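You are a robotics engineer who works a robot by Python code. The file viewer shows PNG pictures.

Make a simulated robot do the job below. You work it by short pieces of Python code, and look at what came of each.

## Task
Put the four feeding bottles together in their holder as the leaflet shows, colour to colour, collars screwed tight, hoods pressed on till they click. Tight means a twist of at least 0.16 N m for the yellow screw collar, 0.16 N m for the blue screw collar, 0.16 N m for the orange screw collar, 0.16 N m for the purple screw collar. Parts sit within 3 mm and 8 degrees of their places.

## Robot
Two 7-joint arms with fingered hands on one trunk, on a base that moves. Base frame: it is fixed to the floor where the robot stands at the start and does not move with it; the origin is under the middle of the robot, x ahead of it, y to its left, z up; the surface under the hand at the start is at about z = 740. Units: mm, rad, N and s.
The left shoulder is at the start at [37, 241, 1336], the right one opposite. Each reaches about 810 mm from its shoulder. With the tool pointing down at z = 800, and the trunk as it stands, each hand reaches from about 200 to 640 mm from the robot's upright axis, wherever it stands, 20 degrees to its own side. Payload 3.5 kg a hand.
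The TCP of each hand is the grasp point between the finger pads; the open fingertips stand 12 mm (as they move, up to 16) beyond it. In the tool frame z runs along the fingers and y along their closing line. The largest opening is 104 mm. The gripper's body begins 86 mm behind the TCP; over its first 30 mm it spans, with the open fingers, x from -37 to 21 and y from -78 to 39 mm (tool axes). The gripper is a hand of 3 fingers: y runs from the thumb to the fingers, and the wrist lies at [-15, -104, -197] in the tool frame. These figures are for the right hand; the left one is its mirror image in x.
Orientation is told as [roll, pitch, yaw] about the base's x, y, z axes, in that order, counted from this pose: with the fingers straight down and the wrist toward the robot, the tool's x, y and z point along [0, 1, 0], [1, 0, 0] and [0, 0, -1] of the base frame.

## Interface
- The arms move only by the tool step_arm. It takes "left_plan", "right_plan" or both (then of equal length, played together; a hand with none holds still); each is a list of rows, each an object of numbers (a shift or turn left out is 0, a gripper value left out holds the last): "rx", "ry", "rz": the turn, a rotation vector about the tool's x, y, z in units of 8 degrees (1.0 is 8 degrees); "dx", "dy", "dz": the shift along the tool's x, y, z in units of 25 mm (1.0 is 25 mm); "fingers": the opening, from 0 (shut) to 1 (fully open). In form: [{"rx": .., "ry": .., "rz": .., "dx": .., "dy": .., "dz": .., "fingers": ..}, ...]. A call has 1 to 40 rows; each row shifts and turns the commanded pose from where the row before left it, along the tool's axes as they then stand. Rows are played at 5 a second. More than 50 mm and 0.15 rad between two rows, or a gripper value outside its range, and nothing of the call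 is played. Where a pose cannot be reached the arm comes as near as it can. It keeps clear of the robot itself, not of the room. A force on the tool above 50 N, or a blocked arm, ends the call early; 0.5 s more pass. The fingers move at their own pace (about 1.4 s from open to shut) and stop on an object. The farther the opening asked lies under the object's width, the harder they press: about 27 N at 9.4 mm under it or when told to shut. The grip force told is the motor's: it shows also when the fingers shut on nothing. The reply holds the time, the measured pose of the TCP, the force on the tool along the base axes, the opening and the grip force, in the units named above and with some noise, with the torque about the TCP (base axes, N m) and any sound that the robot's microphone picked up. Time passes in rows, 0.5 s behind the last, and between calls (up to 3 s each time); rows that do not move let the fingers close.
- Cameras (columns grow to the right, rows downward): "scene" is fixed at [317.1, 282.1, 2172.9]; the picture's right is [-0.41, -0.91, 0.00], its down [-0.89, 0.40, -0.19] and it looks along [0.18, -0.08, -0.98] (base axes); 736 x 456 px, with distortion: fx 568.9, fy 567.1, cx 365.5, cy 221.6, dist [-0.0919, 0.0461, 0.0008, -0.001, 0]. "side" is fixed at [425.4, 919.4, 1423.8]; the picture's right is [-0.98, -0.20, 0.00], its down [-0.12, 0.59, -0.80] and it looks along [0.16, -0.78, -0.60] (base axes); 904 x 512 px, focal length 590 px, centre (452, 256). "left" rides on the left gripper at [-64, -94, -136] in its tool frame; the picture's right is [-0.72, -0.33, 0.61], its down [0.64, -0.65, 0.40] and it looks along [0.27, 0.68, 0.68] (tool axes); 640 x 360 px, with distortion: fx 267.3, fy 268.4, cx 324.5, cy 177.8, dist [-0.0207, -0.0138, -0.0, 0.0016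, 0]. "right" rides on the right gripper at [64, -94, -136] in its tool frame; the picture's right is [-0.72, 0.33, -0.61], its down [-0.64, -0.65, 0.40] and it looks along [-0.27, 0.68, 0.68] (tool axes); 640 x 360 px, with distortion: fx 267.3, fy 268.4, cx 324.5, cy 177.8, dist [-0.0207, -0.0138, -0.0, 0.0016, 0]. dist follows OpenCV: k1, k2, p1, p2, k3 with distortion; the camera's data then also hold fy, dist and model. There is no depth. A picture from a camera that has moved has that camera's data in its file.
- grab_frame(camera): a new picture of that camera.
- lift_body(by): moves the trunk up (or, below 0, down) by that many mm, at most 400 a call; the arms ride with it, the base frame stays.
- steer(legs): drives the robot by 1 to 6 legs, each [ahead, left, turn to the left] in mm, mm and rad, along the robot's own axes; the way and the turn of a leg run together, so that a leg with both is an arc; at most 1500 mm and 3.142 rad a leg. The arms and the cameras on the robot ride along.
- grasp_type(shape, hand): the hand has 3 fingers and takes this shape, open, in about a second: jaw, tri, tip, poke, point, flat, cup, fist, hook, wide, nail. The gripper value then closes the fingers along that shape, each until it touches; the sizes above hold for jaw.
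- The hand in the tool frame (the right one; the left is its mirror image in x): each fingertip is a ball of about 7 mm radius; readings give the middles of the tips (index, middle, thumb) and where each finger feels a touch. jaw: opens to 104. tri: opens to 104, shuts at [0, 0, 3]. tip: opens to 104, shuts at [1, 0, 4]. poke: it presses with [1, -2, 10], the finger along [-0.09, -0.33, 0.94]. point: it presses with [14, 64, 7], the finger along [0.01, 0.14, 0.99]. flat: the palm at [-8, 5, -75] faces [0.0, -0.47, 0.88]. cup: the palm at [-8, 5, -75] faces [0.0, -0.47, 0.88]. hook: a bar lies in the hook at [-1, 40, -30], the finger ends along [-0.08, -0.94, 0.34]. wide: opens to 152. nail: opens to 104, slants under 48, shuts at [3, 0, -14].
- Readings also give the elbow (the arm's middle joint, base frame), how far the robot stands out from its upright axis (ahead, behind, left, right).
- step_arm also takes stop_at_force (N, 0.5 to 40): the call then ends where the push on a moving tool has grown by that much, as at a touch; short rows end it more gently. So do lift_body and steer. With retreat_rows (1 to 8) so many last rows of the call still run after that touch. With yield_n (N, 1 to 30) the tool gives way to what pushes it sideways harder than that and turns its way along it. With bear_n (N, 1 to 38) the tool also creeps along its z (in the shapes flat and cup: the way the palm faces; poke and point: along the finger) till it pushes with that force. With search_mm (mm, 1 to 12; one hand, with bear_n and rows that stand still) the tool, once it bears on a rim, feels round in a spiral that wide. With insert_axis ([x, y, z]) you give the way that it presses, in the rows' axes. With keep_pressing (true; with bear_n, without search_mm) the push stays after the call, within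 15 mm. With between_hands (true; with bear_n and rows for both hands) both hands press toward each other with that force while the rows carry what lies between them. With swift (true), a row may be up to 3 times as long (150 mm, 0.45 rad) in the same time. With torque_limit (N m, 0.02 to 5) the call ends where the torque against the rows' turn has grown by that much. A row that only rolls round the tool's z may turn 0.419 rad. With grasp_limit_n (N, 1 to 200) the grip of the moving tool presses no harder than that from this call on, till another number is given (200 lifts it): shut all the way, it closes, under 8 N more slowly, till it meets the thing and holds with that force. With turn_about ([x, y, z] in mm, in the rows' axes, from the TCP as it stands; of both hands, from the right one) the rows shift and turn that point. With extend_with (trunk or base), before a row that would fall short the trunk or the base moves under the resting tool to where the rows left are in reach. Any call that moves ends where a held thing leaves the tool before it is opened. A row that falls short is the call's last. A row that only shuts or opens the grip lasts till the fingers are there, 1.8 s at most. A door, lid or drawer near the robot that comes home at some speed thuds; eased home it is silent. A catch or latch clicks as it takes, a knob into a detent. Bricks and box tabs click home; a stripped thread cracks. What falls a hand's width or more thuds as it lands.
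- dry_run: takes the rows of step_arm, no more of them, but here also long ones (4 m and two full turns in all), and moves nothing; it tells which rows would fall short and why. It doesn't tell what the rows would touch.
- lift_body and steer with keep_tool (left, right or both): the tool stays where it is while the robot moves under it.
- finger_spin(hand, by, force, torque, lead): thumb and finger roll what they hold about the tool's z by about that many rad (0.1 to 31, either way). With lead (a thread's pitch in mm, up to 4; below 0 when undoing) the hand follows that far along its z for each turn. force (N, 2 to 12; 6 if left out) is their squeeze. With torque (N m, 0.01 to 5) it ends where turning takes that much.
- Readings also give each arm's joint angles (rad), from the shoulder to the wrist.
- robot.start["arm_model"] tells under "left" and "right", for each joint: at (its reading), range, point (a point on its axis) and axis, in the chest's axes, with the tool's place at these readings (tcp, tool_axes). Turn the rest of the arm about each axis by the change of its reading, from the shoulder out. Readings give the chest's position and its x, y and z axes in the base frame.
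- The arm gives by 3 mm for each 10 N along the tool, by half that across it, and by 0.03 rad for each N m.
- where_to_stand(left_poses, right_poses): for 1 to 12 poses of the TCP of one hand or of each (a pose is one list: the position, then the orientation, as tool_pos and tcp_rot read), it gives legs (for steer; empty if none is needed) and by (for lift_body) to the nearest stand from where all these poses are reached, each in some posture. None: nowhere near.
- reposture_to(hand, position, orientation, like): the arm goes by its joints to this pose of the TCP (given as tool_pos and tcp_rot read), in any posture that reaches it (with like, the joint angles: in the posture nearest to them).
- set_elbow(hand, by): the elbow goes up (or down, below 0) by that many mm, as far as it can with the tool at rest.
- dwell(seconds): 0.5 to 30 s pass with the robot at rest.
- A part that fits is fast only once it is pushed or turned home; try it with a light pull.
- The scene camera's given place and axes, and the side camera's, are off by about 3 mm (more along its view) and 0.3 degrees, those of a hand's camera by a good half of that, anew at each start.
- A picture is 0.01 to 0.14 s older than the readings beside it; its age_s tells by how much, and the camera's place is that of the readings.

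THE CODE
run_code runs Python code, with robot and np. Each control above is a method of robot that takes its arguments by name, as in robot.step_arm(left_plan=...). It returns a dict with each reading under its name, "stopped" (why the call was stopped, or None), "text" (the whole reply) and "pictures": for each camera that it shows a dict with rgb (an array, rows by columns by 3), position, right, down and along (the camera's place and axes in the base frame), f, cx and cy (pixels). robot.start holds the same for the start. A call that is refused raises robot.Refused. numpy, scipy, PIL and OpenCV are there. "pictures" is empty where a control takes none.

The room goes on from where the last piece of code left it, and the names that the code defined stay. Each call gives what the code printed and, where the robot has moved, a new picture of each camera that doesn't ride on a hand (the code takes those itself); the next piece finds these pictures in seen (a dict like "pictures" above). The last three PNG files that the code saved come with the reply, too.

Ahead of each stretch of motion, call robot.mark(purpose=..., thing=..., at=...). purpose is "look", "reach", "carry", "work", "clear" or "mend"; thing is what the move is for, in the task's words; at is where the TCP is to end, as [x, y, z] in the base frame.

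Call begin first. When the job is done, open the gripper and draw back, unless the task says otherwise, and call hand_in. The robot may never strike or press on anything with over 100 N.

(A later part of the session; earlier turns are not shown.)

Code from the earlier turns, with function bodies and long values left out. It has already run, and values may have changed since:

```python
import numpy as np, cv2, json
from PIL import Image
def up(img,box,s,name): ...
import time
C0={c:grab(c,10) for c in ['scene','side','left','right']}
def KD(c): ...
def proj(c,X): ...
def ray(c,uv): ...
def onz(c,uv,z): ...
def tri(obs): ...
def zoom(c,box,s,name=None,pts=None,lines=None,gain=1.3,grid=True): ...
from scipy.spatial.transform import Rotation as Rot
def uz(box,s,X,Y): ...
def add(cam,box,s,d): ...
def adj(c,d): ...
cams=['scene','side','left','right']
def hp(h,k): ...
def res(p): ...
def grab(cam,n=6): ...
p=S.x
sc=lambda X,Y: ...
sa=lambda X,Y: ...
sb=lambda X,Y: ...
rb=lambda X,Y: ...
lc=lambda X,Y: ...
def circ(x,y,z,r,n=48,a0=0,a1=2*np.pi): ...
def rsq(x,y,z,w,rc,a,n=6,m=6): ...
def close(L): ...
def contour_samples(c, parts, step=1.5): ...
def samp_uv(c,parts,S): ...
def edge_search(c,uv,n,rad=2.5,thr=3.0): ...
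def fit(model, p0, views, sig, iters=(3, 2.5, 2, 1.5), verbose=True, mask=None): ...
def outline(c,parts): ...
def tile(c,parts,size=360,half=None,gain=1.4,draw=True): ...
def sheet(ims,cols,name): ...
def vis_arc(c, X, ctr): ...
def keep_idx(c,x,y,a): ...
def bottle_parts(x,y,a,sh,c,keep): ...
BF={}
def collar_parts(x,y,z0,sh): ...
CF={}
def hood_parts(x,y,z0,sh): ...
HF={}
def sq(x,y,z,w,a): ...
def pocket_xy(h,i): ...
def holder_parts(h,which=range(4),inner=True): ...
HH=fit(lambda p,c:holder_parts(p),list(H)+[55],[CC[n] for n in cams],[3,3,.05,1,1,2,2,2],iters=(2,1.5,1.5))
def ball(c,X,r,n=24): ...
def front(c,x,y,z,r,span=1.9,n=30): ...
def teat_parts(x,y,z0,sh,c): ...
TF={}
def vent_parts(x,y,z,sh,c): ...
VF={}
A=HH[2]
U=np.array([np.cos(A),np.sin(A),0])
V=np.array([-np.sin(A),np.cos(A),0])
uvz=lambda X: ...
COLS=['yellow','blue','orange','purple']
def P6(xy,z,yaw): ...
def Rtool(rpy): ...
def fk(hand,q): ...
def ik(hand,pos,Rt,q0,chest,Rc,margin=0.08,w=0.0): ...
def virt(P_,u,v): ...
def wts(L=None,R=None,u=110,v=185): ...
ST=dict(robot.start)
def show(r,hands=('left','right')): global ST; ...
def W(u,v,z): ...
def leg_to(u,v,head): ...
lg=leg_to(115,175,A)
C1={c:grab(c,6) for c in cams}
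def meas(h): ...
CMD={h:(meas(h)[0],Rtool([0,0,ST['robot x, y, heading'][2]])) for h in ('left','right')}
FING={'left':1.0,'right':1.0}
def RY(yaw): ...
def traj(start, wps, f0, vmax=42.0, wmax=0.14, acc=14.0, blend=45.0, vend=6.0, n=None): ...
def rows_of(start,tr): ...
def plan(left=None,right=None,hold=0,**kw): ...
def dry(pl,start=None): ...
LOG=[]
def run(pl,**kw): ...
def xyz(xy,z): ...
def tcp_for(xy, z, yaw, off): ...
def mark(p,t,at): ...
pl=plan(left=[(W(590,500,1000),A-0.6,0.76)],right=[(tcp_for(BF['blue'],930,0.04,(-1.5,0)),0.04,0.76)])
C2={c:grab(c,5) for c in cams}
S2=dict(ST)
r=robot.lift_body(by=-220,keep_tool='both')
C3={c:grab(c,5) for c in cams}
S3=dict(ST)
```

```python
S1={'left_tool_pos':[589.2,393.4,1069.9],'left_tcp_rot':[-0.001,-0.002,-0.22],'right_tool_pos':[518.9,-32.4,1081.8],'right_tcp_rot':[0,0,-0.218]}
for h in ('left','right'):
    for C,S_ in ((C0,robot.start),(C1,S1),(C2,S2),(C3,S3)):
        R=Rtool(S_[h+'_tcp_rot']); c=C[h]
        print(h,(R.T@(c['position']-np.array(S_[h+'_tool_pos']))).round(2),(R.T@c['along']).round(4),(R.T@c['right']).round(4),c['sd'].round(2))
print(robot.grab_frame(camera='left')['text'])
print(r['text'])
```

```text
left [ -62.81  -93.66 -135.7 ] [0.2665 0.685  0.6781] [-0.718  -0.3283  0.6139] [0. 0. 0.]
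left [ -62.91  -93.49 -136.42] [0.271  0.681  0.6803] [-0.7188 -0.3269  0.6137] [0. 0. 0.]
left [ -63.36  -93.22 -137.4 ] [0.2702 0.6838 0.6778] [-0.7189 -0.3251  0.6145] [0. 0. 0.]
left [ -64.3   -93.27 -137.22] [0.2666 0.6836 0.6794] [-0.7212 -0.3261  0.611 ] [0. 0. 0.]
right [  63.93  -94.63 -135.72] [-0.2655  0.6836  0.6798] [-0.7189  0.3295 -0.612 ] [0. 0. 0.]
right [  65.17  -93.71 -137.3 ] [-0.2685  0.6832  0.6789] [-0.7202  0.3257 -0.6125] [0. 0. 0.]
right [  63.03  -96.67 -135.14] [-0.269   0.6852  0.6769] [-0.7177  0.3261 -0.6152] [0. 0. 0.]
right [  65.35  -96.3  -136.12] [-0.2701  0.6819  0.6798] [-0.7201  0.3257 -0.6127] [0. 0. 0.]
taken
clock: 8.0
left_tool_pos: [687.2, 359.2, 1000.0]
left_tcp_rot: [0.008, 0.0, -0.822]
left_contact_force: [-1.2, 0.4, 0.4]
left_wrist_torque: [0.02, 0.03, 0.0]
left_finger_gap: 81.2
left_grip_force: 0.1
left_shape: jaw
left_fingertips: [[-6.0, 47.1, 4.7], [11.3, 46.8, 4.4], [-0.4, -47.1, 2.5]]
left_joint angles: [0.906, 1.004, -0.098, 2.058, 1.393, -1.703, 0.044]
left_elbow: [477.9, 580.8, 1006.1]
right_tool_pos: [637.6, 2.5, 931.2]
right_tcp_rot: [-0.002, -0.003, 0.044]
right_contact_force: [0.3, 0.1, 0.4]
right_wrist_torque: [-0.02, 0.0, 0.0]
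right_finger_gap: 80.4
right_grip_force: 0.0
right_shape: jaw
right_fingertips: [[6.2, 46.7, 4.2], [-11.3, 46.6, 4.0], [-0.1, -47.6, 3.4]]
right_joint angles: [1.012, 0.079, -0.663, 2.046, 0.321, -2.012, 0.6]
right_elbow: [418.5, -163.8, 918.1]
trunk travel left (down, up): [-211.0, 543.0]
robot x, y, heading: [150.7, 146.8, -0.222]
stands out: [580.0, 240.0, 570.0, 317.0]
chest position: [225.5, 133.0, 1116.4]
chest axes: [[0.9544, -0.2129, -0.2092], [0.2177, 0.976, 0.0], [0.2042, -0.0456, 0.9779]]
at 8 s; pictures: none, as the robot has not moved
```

```python
def adjc(c,d):
    # correction in the camera's own axes (shift, turn)
    o={k:v for k,v in c.items()}; B=np.array([c['right'],c['down'],c['along']]).T; Uu,_,Vt=np.linalg.svd(B); B=Uu@Vt
    o['position']=np.array(c['position'])+B@d[:3]; B2=B@Rot.from_rotvec(d[3:6]).as_matrix()
    o['right'],o['down'],o['along']=B2.T; return o
def KD(c):
    K=np.array([[c['f'],0,c['cx']],[0,c.get('fy',c['f']),c['cy']],[0,0,1.]])
    return K,np.array(c.get('dist',np.zeros(5)),float),np.array([c['right'],c['down'],c['along']],float),np.array(c['position'],float)
def handmask(c):
    m=np.zeros((360,640),np.uint8)
    poly=np.array([(0,160),(70,160),(200,118),(250,112),(300,140),(332,168),(325,200),(340,255),(385,290),(402,335),(380,352),(300,315),(215,262),(135,360),(0,360)])
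    if c['name']=='right': poly=np.c_[649-poly[:,0]-8,poly[:,1]]
    cv2.fillPoly(m,[poly.astype(np.int32)],1); return m
MASKS={h:handmask({'name':h}) for h in ('left','right')}
PAR={}; SIG={}
def setp(k,v,s): PAR[k]=np.array(v,float); SIG[k]=(np.array(v,float),np.array(s,float)*np.ones(len(v)))
for n in cams:
    s=1 if n in('scene','side') else .6
    setp('cam_'+n,np.zeros(6),[2.5*s,2.5*s,4*s,.004*s,.004*s,.004*s])
    B=np.array([C0[n]['right'],C0[n]['down'],C0[n]['along']]); d=p[7+6*cams.index(n):13+6*cams.index(n)]; PAR['cam_'+n]=np.r_[B@d[:3],B@d[3:]]
setp('holder',HH,[5,5,.05,1,1,5,5,2]); setp('zm',[746],5)
setp('bsh',[52,12,67,86,124,19.6,4,52],2); setp('csh',[25,3,20,20.5,27.3,15.4],[1,.2,2,2,2,1]); setp('hsh',[24,31,22.8,15,45],2); setp('tsh',[20.5,38,4.8],2); setp('vsh',[20.5,8.5,10],2); setp('vz',[828.5],5)
for k in COLS: setp('b_'+k,BF[k][:3],[5,5,.2]); setp('c_'+k,CF[k][:2],5); setp('h_'+k,HF[k][:2],5)
for k in range(4): setp('t_%d'%k,TF[k][:2],5); setp('v_%d'%k,VF[k][:2],5)
def obj_keys(o):
    t=o[0]; return ['holder'] if t=='p' else [o,t+'sh']+(['vz'] if t=='v' else ['zm'])
def obj_parts(o,P,c,aux):
    t=o[0]; zm=P['zm'][0]
    if t=='p': return holder_parts(P['holder'],[int(o[2])])
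    q=P[o]
    if t=='b':
        s=P['bsh'].copy(); s[[2,3,4,6]]+=zm
        if 'keep' not in aux: aux['keep']=keep_idx(c,*q)
        return bottle_parts(*q,s,c,aux['keep'])
    if t=='c': return collar_parts(*q,zm,P['csh'])
    if t=='h': return hood_parts(*q,zm,P['hsh'])
    if t=='t': return teat_parts(*q,zm,P['tsh'],c)
    if t=='v': return vent_parts(*q,P['vz'][0],P['vsh'],c)
OBJS=['p_%d'%i for i in range(4)]+[t+'_'+k for t in 'bch' for k in COLS]+[t+'_%d'%i for t in 'tv' for i in range(4)]
VIEWS={}
def addview(nm,c,objs=None,noise=(.5,.0015)):
    VIEWS[nm]=(c,objs or OBJS)
    setp('n_'+nm,np.zeros(6),([noise[0]]*3+[noise[1]]*3) if c['name'] in('left','right') else [1e-3]*3+[1e-6]*3)
def vcam(nm,P=None):
    P=P or PAR; c=VIEWS[nm][0]; return adjc(c,P['cam_'+c['name']]+P['n_'+nm])
def cor(c): return adjc(c,PAR['cam_'+c['name']])
def solid(o,P,c):
    t=o[0]; zm=P['zm'][0]
    if t=='p': q=pocket_xy(P['holder'],int(o[2])); return np.vstack([sq(*q,z,70,A) for z in (758,782)])
    q=P[o]
    if t=='b': return np.vstack([rsq(q[0],q[1],zm,53,12,q[2]),rsq(q[0],q[1],zm+98,53,12,q[2]),circ(q[0],q[1],zm+125,21)])
    if t=='t': return np.vstack([circ(*q,zm,21),circ(*q,zm+43,6)])
    if t=='v': return np.vstack([circ(*q,zm,12),circ(*q,828,21),circ(*q,838,11)])
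    return obj_parts(o,P,c,{})[0][1]
def collect(rad,names=None):
    blocks=[]
    for nm in names or VIEWS:
        c0,objs=VIEWS[nm]
        if '_f' not in c0: c0['_f']=cv2.GaussianBlur(c0['rgb'].astype(np.float32),(0,0),0.5)
        c=vcam(nm); h,w=c['rgb'].shape[:2]; info={}
        for o in objs:
            X=solid(o,PAR,c); d=(X-c['position'])@c['along']/np.linalg.norm(X-c['position'],axis=1)
            if d.min()<0.5: continue
            uv=proj(c,X); info[o]=(np.linalg.norm((X.mean(0)-c['position'])[:2]),cv2.convexHull(uv.astype(np.float32))[:,0])
        for o in info:
            m=MASKS[c['name']].copy() if c['name'] in MASKS else np.zeros((h,w),np.uint8)
            for o2 in info:
                if o2!=o and (info[o2][0]<info[o][0] or o2[0]=='b'): cv2.fillPoly(m,[np.round(info[o2][1]).astype(np.int32)],1)
            m=cv2.dilate(m,np.ones((5,5),np.uint8))
            aux={}; parts=obj_parts(o,PAR,c,aux); S=contour_samples(c,parts,step=2.5)
            if len(S)<5 or len(S)>2000: continue
            uv,n=samp_uv(c,parts,S); q,ok=edge_search(c,uv,n,rad,thr=4)
            ok&=m[np.clip(uv[:,1].round().astype(int),0,h-1),np.clip(uv[:,0].round().astype(int),0,w-1)]==0
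            if ok.sum()>8: blocks.append((nm,o,aux,[s for s,k in zip(S,ok) if k],q[ok],n[ok]))
    return blocks
def bres(b,P):
    nm,o,aux,S,q,n=b; c=vcam(nm,P); return ((samp_uv(c,obj_parts(o,P,c,aux),S)[0]-q)*n).sum(1)
def ba(rads=(2.5,2,1.5),names=None,fixed=(),sd=0.8):
    keys=[k for k in PAR if not any(k.startswith(f) for f in fixed)]; off=dict(zip(keys,np.cumsum([0]+[len(PAR[k]) for k in keys]))); N=sum(len(PAR[k]) for k in keys)
    for rad in rads:
        blocks=collect(rad,names)
        for it in range(2):
            Hs=np.zeros((N,N)); g=np.zeros(N)
            for k in keys:
                i=np.arange(off[k],off[k]+len(PAR[k])); Hs[i,i]+=1/SIG[k][1]**2; g[i]+=(PAR[k]-SIG[k][0])/SIG[k][1]**2
            for b in blocks:
                r0=bres(b,PAR); w=1/(1+(r0/0.4)**2)/sd**2; idx=[];J=[]
                for k in ['cam_'+VIEWS[b[0]][0]['name'],'n_'+b[0]]+obj_keys(b[1]):
                    if k not in off: continue
                    for j in range(len(PAR[k])):
                        P=dict(PAR); P[k]=PAR[k].copy(); P[k][j]+=1e-4; J.append((bres(b,P)-r0)/1e-4); idx.append(off[k]+j)
                if not idx: continue
                J=np.array(J); Hs[np.ix_(idx,idx)]+=(J*w)@J.T; g[idx]+=(J*w)@r0
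            dx=-np.linalg.solve(Hs,g)
            for k in keys: PAR[k]=PAR[k]+dx[off[k]:off[k]+len(PAR[k])]
    cov=np.sqrt(np.diag(np.linalg.inv(Hs))); SD={k:cov[off[k]:off[k]+len(PAR[k])] for k in keys}
    for nm in names or VIEWS:
        rr=[bres(b,PAR) for b in blocks if b[0]==nm]
        if rr: rr=np.concatenate(rr); print(nm,len(rr),'mad',np.median(np.abs(rr)).round(2),PAR['n_'+nm][:3].round(2),(PAR['n_'+nm][3:]*1e3).round(1))
    return SD
addview('scene0',C0['scene'],[o for o in OBJS if o!='t_3']); addview('side0',C0['side'],[o for o in OBJS if o!='h_yellow'])
for i,C in enumerate((C0,C1,C2,C3)):
    for h in ('left','right'): addview(h+str(i),C[h])
t=time.time(); SD=ba((3,2.5,2,1.5)); print(time.time()-t)
np.set_printoptions(suppress=True,linewidth=160)
for k in PAR:
    if not k.startswith('n_'): print(k,PAR[k].round(4 if k.startswith('cam') else 2),SD[k].round(4 if k.startswith('cam') else 2))
def overlay(nm,name,s=2.4):
    c=vcam(nm); L=[]
    for o in VIEWS[nm][1]:
        X=solid(o,PAR,c)
        if ((X-c['position'])@c['along']/np.linalg.norm(X-c['position'],axis=1)).min()>0.5: L+=outline(c,obj_parts(o,PAR,c,{}))
    h,w=c['rgb'].shape[:2]; return zoom(c,(0,0,w,h),s,name,lines=L,grid=False)
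overlay('left3','a.png'); overlay('right3','b.png')
```

```text
scene0 929 mad 0.18 [-0.  0.  0.] [-0. -0.  0.]
side0 1185 mad 0.18 [0. 0. 0.] [0. 0. 0.]
left0 855 mad 0.17 [-0.02  0.02  0.  ] [-1.   0.2 -1.9]
right0 962 mad 0.2 [-0.14  0.09 -0.26] [-1.1 -0.4  1.7]
left1 1019 mad 0.17 [-0.06 -0.39  0.12] [ 1.6  0.4 -0.1]
right1 939 mad 0.18 [0.22 0.74 0.21] [-1.3  0.4 -1.4]
left2 1084 mad 0.17 [ 0.03  0.2  -0.08] [0.1 0.1 0.7]
right2 596 mad 0.17 [-0.23 -0.74 -0.14] [0.9 0.2 0.8]
left3 1076 mad 0.16 [ 0.1   0.17 -0.08] [-0.1 -0.3  0.5]
right3 610 mad 0.18 [ 0.32 -0.01  0.34] [ 1.4  0.6 -1.3]
43.48225951194763
cam_scene [-0.3041  1.3212  1.0701 -0.0021 -0.0048  0.0009] [1.9508 1.9854 1.8897 0.0014 0.0014 0.0012]
cam_side [1.0394 0.1099 0.3743 0.0006 0.0011 0.0007] [1.1737 1.1554 1.4488 0.0008 0.0011 0.001 ]
cam_left [ 0.5082 -0.0116 -0.9254  0.0015  0.0007 -0.0019] [0.7947 0.7185 0.9305 0.0011 0.001  0.0011]
cam_right [ 1.5949  0.6694  3.597  -0.      0.0018 -0.0008] [0.801  0.7258 0.9402 0.0011 0.0011 0.0011]
holder [520.08 161.    -0.22 104.97  69.42 783.7  760.45  57.03] [0.6  0.58 0.   0.15 0.11 1.15 1.17 0.1 ]
zm [748.31] [1.2]
bsh [ 52.37  12.57  66.17  85.12 123.08  19.19   3.73  52.41] [0.19 0.21 0.25 0.26 0.28 0.07 0.29 0.23]
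csh [25.3   3.02 19.78 20.49 26.52 15.53] [0.12 0.2  0.45 0.25 0.23 0.08]
hsh [23.8  29.7  22.95 14.57 44.4 ] [0.13 0.65 0.16 0.88 1.15]
tsh [20.39 36.04  4.84] [0.1 0.3 0.1]
vsh [20.53  8.01  9.99] [0.07 0.31 0.11]
vz [829.7] [1.14]
b_yellow [784.5  143.52  -0.73] [0.7  0.63 0.01]
c_yellow [766.27  48.5 ] [0.71 0.65]
h_yellow [ 443. -110.] [0.74 0.74]
b_blue [636.5    1.41   0.03] [0.64 0.63 0.01]
c_blue [ 668.11 -229.88] [0.82 0.87]
h_blue [830.42 468.67] [0.84 0.8 ]
b_orange [704.4  252.88   0.34] [0.64 0.61 0.01]
c_orange [ 643.95 -147.16] [0.74 0.76]
h_orange [675.7  356.99] [0.68 0.66]
b_purple [837.68 305.66  -0.49] [0.76 0.7  0.01]
c_purple [694.11 -75.05] [0.73 0.72]
h_purple [747.1  487.31] [0.79 0.79]
t_0 [751.66 340.09] [0.72 0.68]
v_0 [646.47 424.38] [0.68 0.69]
t_1 [694.94 145.29] [0.65 0.61]
v_1 [573.37 441.03] [0.68 0.71]
t_2 [727.27 -15.89] [0.73 0.7 ]
v_2 [663.09 497.43] [0.75 0.78]
t_3 [ 521.74 -212.33] [0.9  0.95]
v_3 [589.88 514.18] [0.73 0.78]
at 8 s; pictures: a.png, b.png
```

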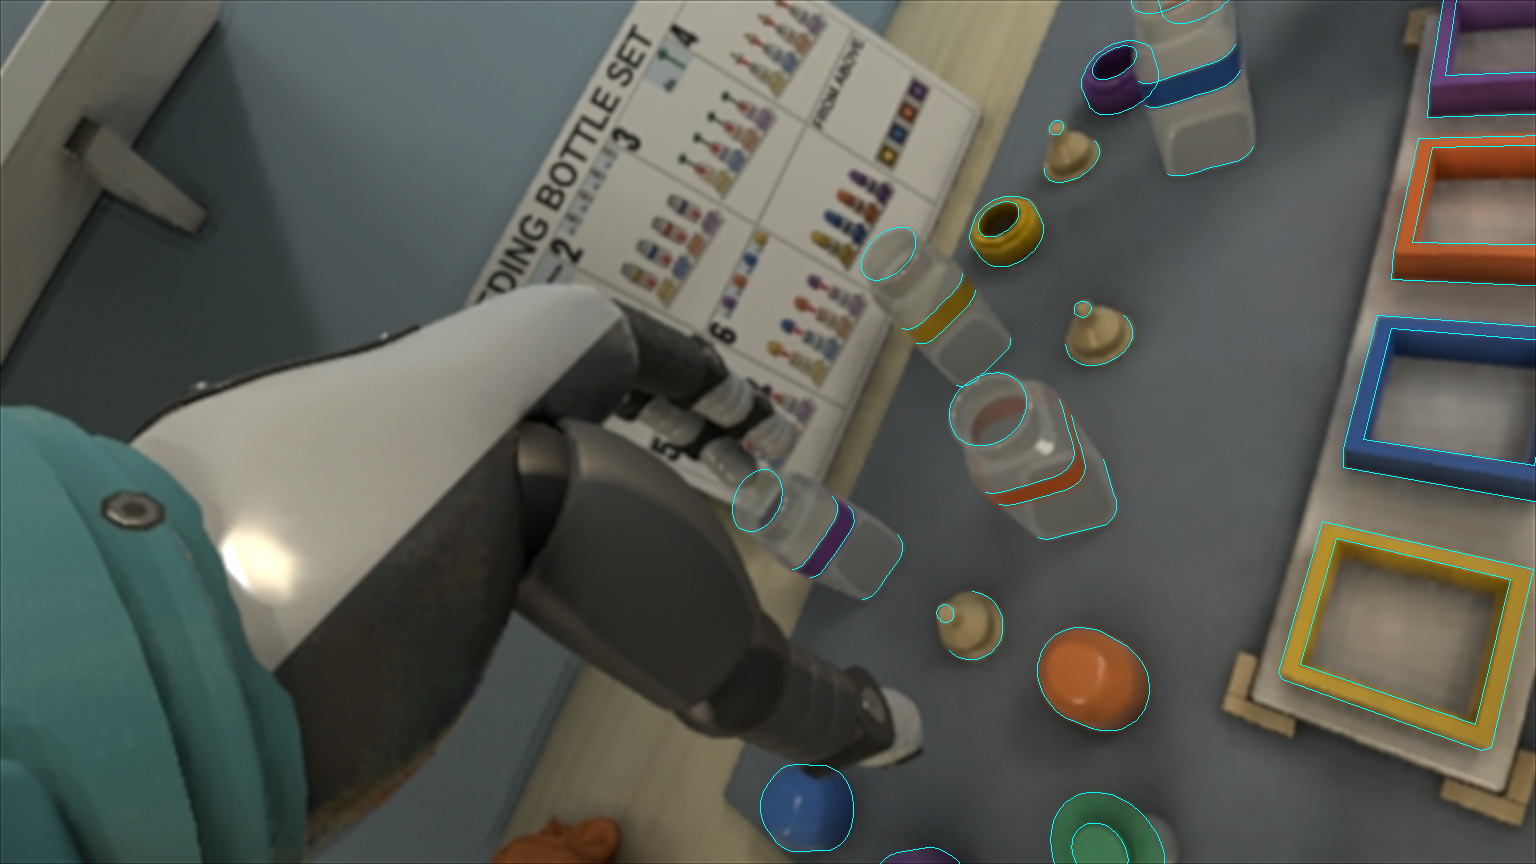

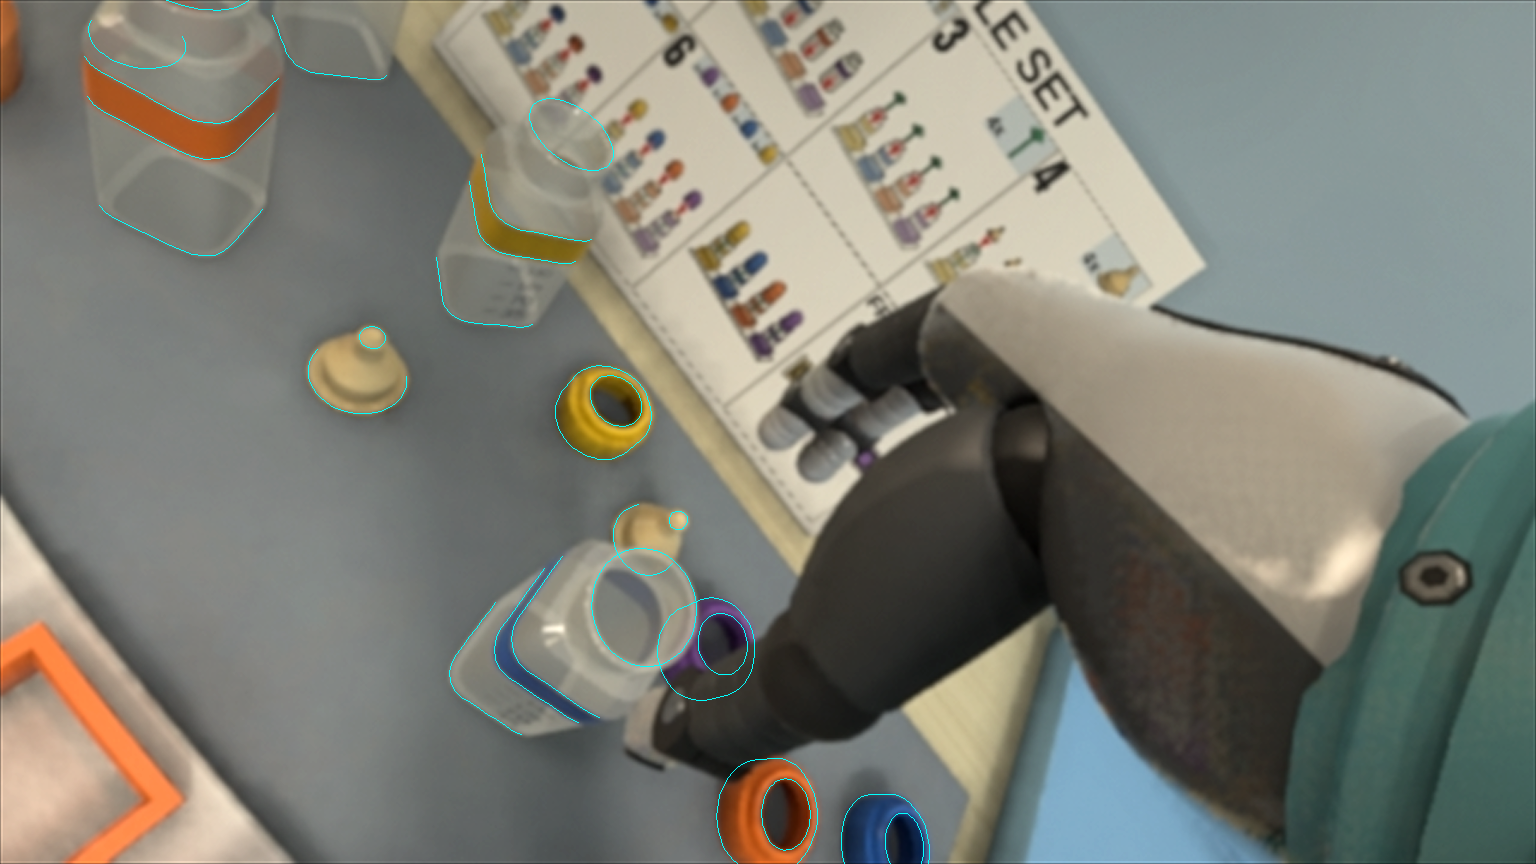

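```python
A=float(PAR['holder'][2]); U=np.array([np.cos(A),np.sin(A),0]); V=np.array([-np.sin(A),np.cos(A),0])
PK={k:pocket_xy(PAR['holder'],i) for i,k in enumerate(COLS)}; print(A,PK)
mark('reach','blue feeding bottle',tcp_for(PAR['b_blue'],830,0.03,(-1.5,0)))
r=robot.set_elbow(hand='right',by=120); show(r,['right'])
def dryw(h,wps,start=None):
    tr=[(np.array(w[0],float),RY(w[1]),None) for w in wps]
    r=robot.dry_run(**{h+'_plan':rows_of(start or CMD[h],tr)}); print(r['text'].split('\n'+h+' fingertips')[0])
yb=PAR['b_blue'][2]
for yaw in (A,A+np.pi/2):
    print(yaw); dryw('right',[(xyz(PAR['b_blue'],830),yb),(xyz(PAR['b_blue'],890),yb),(xyz(PK['blue'],880),yaw),(xyz(PK['blue'],842),yaw),(xyz(PK['blue'],930),yaw)])
```

```text
-0.2224718563292209 {'yellow': array([554.8210308 , 314.58246611]), 'blue': array([531.65950395, 212.19583768]), 'orange': array([508.4979771 , 109.80920925]), 'purple': array([485.33645025,   7.42258083])}
t=9.3 stopped=None
 right: pos [637.3, 2.8, 930.8] rot [-0.003, -0.001, 0.044] F [0.1, 0.1, -1.0] T [0.04, -0.02, -0.02] gap 80.4 grip 0.0 tips [[6.2, 46.7, 4.2], [-11.3, 46.6, 4.0], [-0.1, -47.6, 3.4]] q [1.457, 0.417, -1.168, 2.046, 0.796, -1.696, 1.119] elbow [440.3, -260.4, 1032.0]
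-0.2224718563292209
every row is in reach
1.3483244704656756
every row is in reach
at 9 s; pictures: scene, side
```

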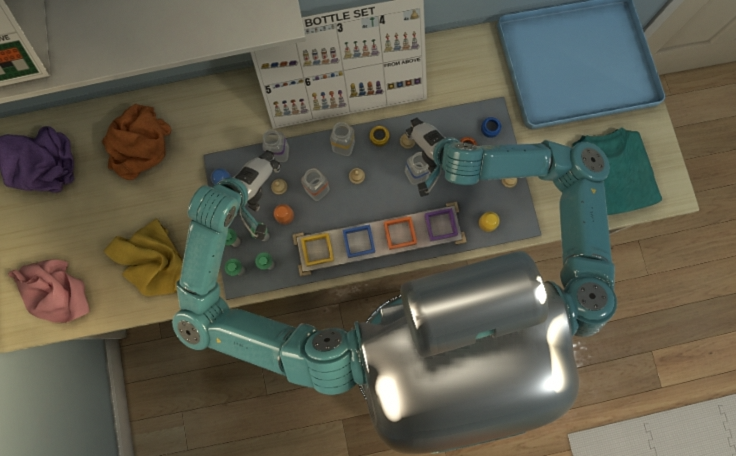

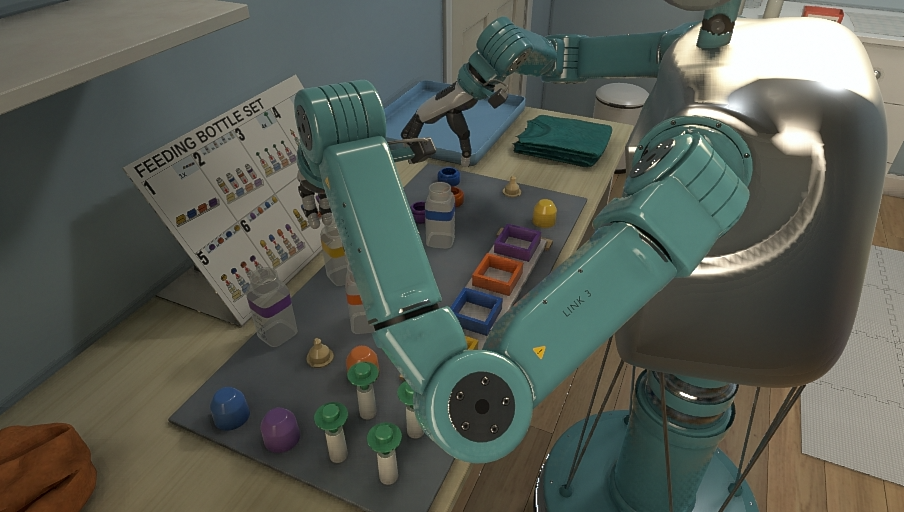

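```python
CMD['right']=(np.array([637.6,2.8,930.7]),Rtool([-0.002,0,0.0437]))
CMD['left']=(np.mean([[686.1,357.4,999.5],[687.2,359.2,1000],r['left_tool_pos']],0),Rtool(np.mean([[.003,.001,-.825],[.008,0,-.822],r['left_tcp_rot']],0)))
def run(pl,gain=0.3,**kw):
    r=robot.step_arm(**{h+'_plan':rows_of(CMD[h],t) for h,t in pl.items()},**kw); show(r,tuple(pl)); LOG.append({k:v for k,v in r.items() if k!='pictures'})
    for h,t in pl.items():
        FING[h]=t[-1][2] if t[-1][2] is not None else FING[h]
        p,R=meas(h); e=p-t[-1][0]; w=Rot.from_matrix(R@t[-1][1].T).as_rotvec(); print(' ',h,'meas-cmd',e.round(1),w.round(4))
        if r['stopped'] or np.linalg.norm(e)>6: CMD[h]=(p,R); print('  CMD reset')
        else: CMD[h]=(t[-1][0]+gain*e,Rot.from_rotvec(gain*w).as_matrix()@t[-1][1])
    return r
def grip_rows(pl,h,f,n=1):
    p,R,_=pl[h][-1]; pl[h]+=[(p,R,f)]*n
    for o in pl:
        if o!=h: pl[o]+=[pl[o][-1]]*n
    return pl
b=PAR['b_blue']
pl=plan(right=[(tcp_for(b,830,b[2],(-1.5,0)),b[2],0.76)],vmax=30)
pl['right'].append(pl['right'][-1]); grip_rows(pl,'right',0.0)
mark('reach','blue feeding bottle',pl['right'][-1][0])
r=run(pl,grasp_limit_n=14); print(r['text'])
C4={c:grab(c,4) for c in ('right','side')}
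zoom(C4['right'],(0,0,640,360),2.2,'a.png',grid=False); zoom(C4['side'],(380,100,540,260),6,'b.png')
```

```text
t=13.1 stopped=None
 right: pos [635.4, 3.7, 829.9] rot [-0.001, -0.001, 0.033] F [-0.2, 0.3, 0.3] T [-0.03, -0.05, -0.01] gap 44.5 grip 14.2 tips [[5.7, 27.6, 3.6], [-11.8, 29.6, 4.3], [0.2, -32.6, 2.7]] q [1.276, 0.452, -1.312, 2.005, 0.567, -1.518, 1.155] elbow [416.5, -266.1, 980.1]
  > left_mean force: [0.04, -0.03, 0.0]
  > right_mean force: [-0.06, 0.03, -0.02]
  > right_touch: [[6.0, 24.4, 3.8], [-10.1, 23.9, 3.8], [0.9, -27.8, 3.4]]
  > right joints allow a turn about the tool's z of: [1.92, -3.665]
  right meas-cmd [-1.1  0.8 -0.1] [-0.001  -0.001   0.0024]
clock: 13.1
left_tool_pos: [687.3, 359.1, 999.6]
left_tcp_rot: [0.006, 0.0, -0.822]
left_contact_force: [-0.9, 0.8, 0.1]
left_mean force: [0.04, -0.03, 0.0]
left_wrist_torque: [0.01, -0.01, -0.01]
left_finger_gap: 81.2
left_grip_force: 0.1
left_shape: jaw
left_fingertips: [[-6.0, 47.1, 4.7], [11.3, 46.8, 4.4], [-0.4, -47.1, 2.5]]
left_joint angles: [0.908, 1.004, -0.098, 2.058, 1.393, -1.703, 0.044]
left_elbow: [477.9, 580.8, 1006.1]
right_tool_pos: [635.4, 3.7, 829.9]
right_tcp_rot: [-0.001, -0.001, 0.033]
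right_contact_force: [-0.2, 0.3, 0.3]
right_mean force: [-0.06, 0.03, -0.02]
right_wrist_torque: [-0.03, -0.05, -0.01]
right_finger_gap: 44.5
right_grip_force: 14.2
right_shape: jaw
right_fingertips: [[5.7, 27.6, 3.6], [-11.8, 29.6, 4.3], [0.2, -32.6, 2.7]]
right_touch: [[6.0, 24.4, 3.8], [-10.1, 23.9, 3.8], [0.9, -27.8, 3.4]]
right_joint angles: [1.276, 0.452, -1.312, 2.005, 0.567, -1.518, 1.155]
right_elbow: [416.5, -266.1, 980.1]
right joints allow a turn about the tool's z of: [1.92, -3.665]
trunk travel left (down, up): [-211.0, 543.0]
robot x, y, heading: [150.7, 146.8, -0.222]
stands out: [569.0, 240.0, 570.0, 410.0]
chest position: [225.5, 132.9, 1116.1]
chest axes: [[0.9544, -0.2129, -0.2095], [0.2177, 0.976, 0.0], [0.2044, -0.0456, 0.9778]]
at 13 s; pictures: scene, side, a.png, b.png
```

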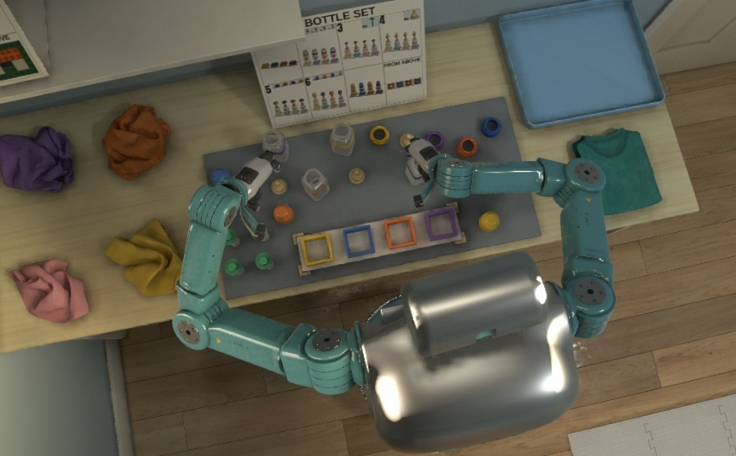

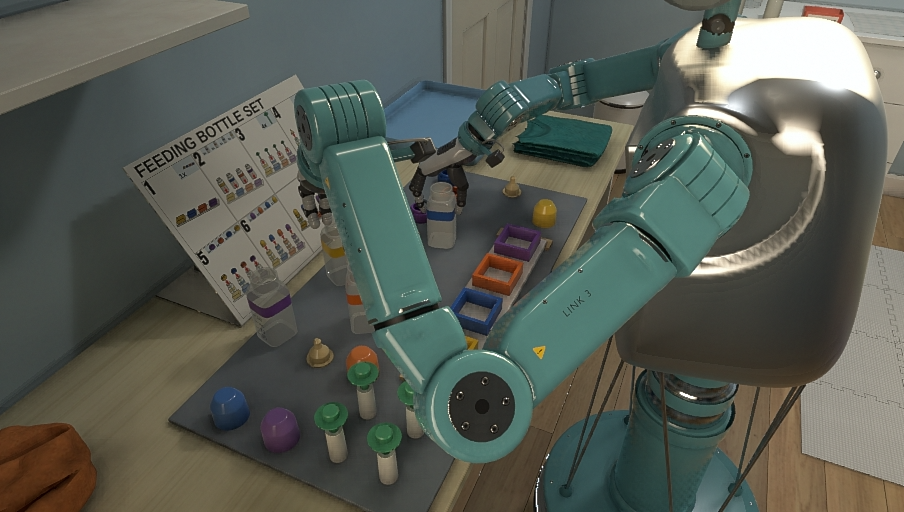

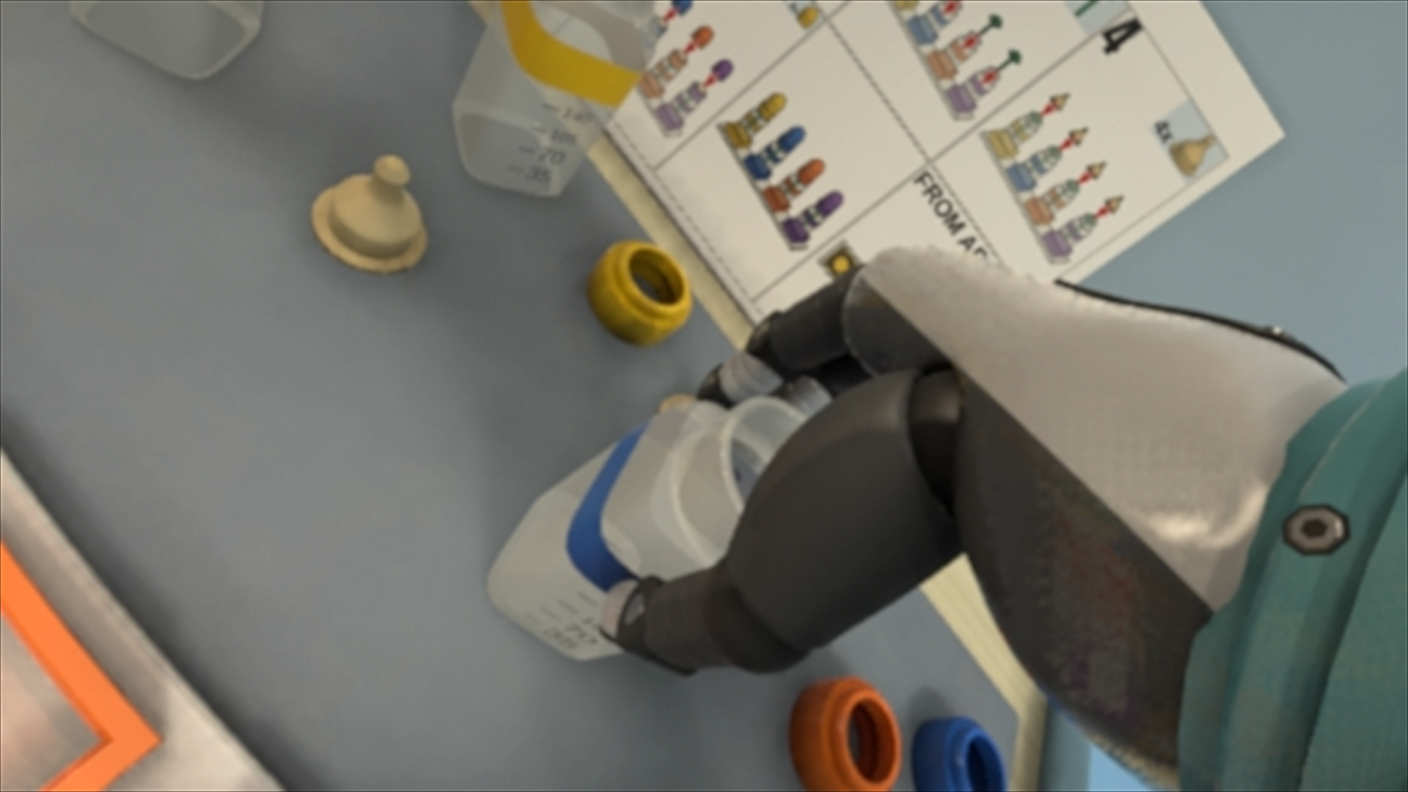

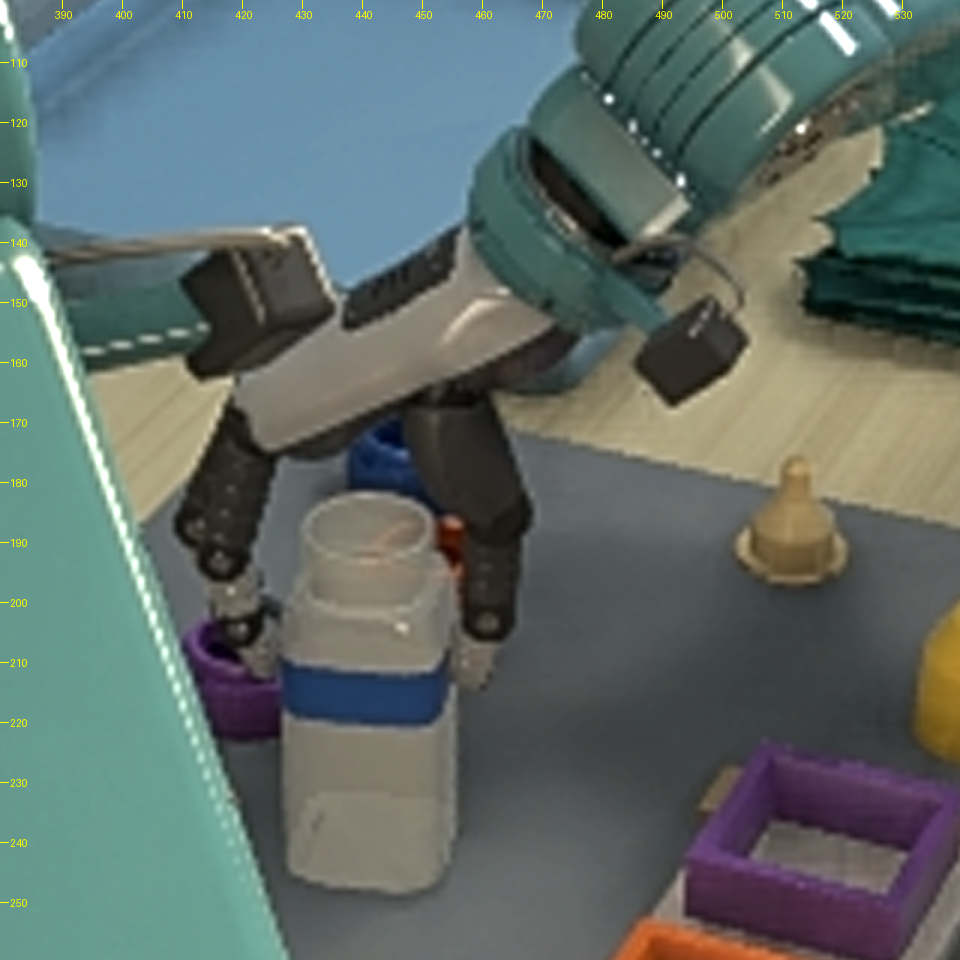

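```python
p_,R_=CMD['right']
tgt=tcp_for(PK['blue'],877,A,(-1.5,-1.8))
pl=plan(right=[(p_+[0,0,68],None,None),(tgt+[0,0,18],A,None),(tgt,A,None)],hold=2,blend=[45,20])
print(np.array([np.r_[q[0]] for q in pl['right']]).round(0))
mark('carry','blue feeding bottle',tgt-[0,0,35])
r=run(pl)
C5={c:grab(c,4) for c in ('right','side','scene','left')}
zoom(C5['right'],(0,0,640,360),2.2,'a.png',grid=False); zoom(C5['left'],(0,0,640,360),2.2,'b.png',grid=False)
```

```text
[[636.   3. 840.]
 [636.   4. 863.]
 [629.  18. 891.]
 [612.  52. 897.]
 [596.  86. 897.]
 [579. 121. 896.]
 [562. 155. 896.]
 [548. 183. 895.]
 [538. 204. 894.]
 [534. 213. 884.]
 [534. 213. 877.]
 [534. 213. 877.]
 [534. 213. 877.]]
t=15.9 stopped=None
 right: pos [534.7, 214.0, 876.8] rot [-0.002, 0.002, -0.22] F [0.0, 0.4, -0.5] T [-0.01, -0.04, 0.04] gap 44.4 grip 14.3 tips [[5.7, 27.6, 3.6], [-11.2, 27.4, 4.7], [1.0, -32.9, 3.0]] q [1.693, -0.307, -1.655, 1.799, 0.911, -1.855, 2.04] elbow [488.8, -51.9, 1084.6]
  > left_mean force: [-0.16, -0.2, 0.32]
  > right_mean force: [0.29, 0.02, -0.21]
  > right_touch: [[6.3, 23.7, 3.8], [-11.4, 23.7, 3.9], [1.3, -29.0, 2.7]]
  > right joints allow a turn about the tool's z of: [0.175, -3.142]
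  right meas-cmd [ 1.   0.7 -0.2] [-0.0015  0.0024  0.0025]
at 16 s; pictures: scene, side, a.png, b.png
```

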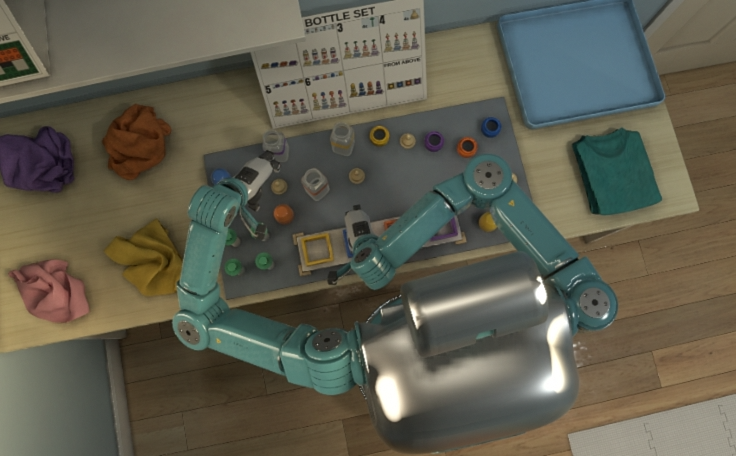

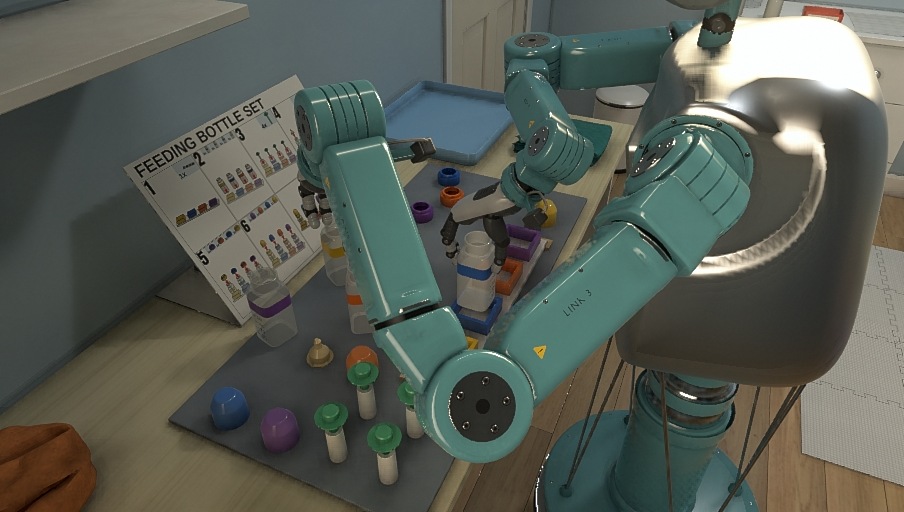

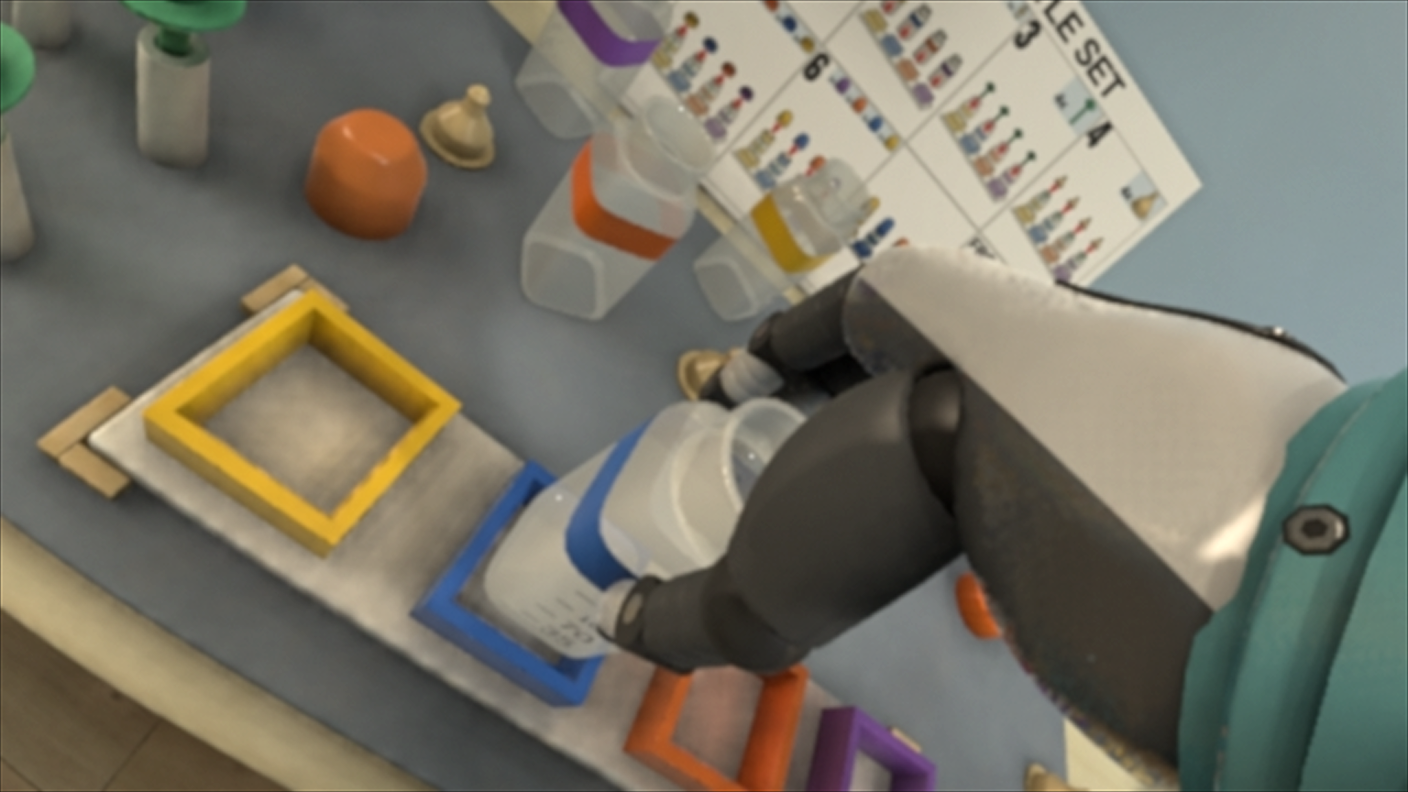

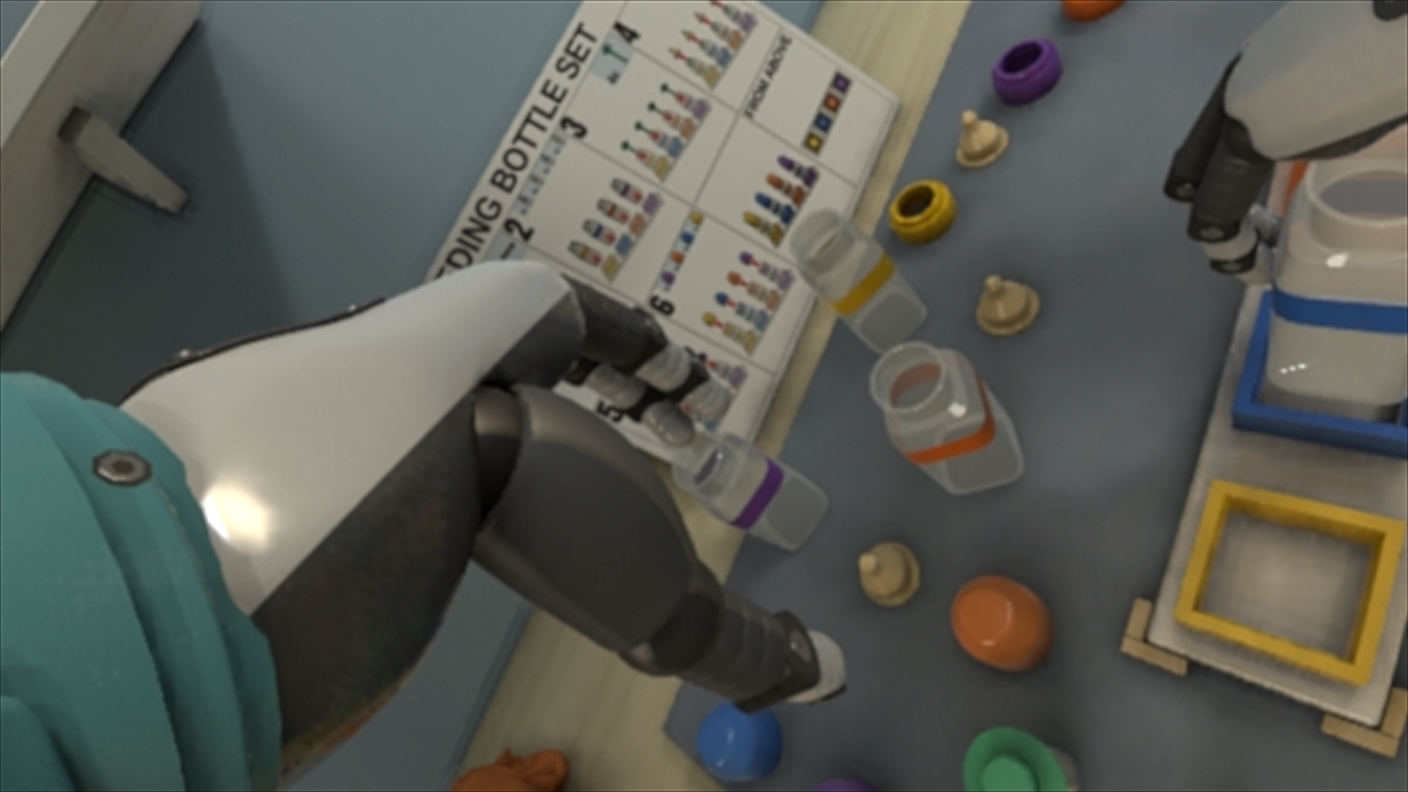

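```python
GONE={'b_blue'}
def live(ex=()): return [o for o in OBJS if o not in GONE and o not in ex]
addview('right4',C4['right'],live()); addview('right5',C5['right'],live(['p_2','p_1'])); addview('left5',C5['left'],live(['p_1','p_2','p_3']))
SD=ba((2,1.5))
print(PAR['holder'].round(3),PAR['zm'],PAR['cam_right'].round(4),PAR['cam_left'].round(4))
PK={k:pocket_xy(PAR['holder'],i) for i,k in enumerate(COLS)}
def posed(parts,x,y,z,tx,ty):
    # parts built upright about (x,y); tilt them about (x,y,z): tx, ty are the axis's lean toward +x, +y
    R=Rot.from_rotvec([-ty,tx,0]).as_matrix(); o=np.array([x,y,z])
    return [(k,(X-o)@R.T+o) for k,X in parts]
def hmask(c,uv,extra=None):
    h,w=c['rgb'].shape[:2]; m=c.get('mask')
    if m is None: m=MASKS.get(c['name'],np.zeros((h,w),np.uint8))
    return m[np.clip(uv[:,1].round().astype(int),0,h-1),np.clip(uv[:,0].round().astype(int),0,w-1)]==0
def fit_bottle(x,y,z,a,views,sig=(3,3,2,.03,.03,.03),name='a.png'):
    kp={id(c):keep_idx(c,x,y,a) for c in views}
    def m(p,c):
        s=PAR['bsh'].copy(); s[[2,3,4,6]]+=p[2]
        return posed(bottle_parts(p[0],p[1],p[5],s,c,kp[id(c)]),*p[:5])
    q=fit(m,[x,y,z,0,0,a],views,sig,iters=(3,2.5,2,1.5),mask=hmask,verbose=False)
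    sheet([tile(c,m(q,c),size=480) for c in views],len(views),name); return q
q=fit_bottle(*PK['blue'],795,A,[vcam('right5'),cor(C5['side']),vcam('left5')]); print(q.round(3),q[:2]-PK['blue'],q[5]-A)
```

```text
scene0 925 mad 0.19 [-0.  0.  0.] [-0. -0.  0.]
side0 1182 mad 0.17 [ 0.  0. -0.] [0. 0. 0.]
left0 855 mad 0.17 [-0.03 -0.01 -0.05] [-1.1  0.3 -2. ]
right0 959 mad 0.2 [-0.19  0.1  -0.26] [-1.2 -0.8  2.1]
left1 1023 mad 0.17 [-0.08 -0.43  0.15] [ 1.5  0.4 -0.2]
right1 944 mad 0.2 [0.16 0.74 0.17] [-1.3  0.  -1. ]
left2 1088 mad 0.17 [ 0.01  0.15 -0.06] [0.1 0.1 0.6]
right2 597 mad 0.16 [-0.36 -0.83 -0.11] [ 0.8 -0.1  1.2]
left3 1079 mad 0.17 [ 0.06  0.12 -0.04] [-0.  -0.2  0.4]
right3 609 mad 0.17 [ 0.21 -0.08  0.37] [ 1.4  0.2 -1. ]
right4 350 mad 0.21 [ 0.35  0.16 -0.12] [ 0.3  0.9 -1.4]
right5 679 mad 0.24 [ 0.03 -0.    0.1 ] [ 0.1  0.7 -0.5]
left5 725 mad 0.18 [ 0.11  0.2  -0.05] [ 0.3 -0.3  0.4]
[520.001 160.942  -0.223 105.031  69.401 783.627 760.259  57.086] [748.24056945] [ 1.7686  0.8743  3.4794  0.0004  0.0022 -0.0013] [ 0.5685  0.1779 -1.0898  0.0017  0.0005 -0.0019]
[530.868 212.938 794.332   0.002  -0.015  -0.231] [-0.72135763  0.77549195] -0.008679531303564886
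at 16 s; pictures: a.png
```

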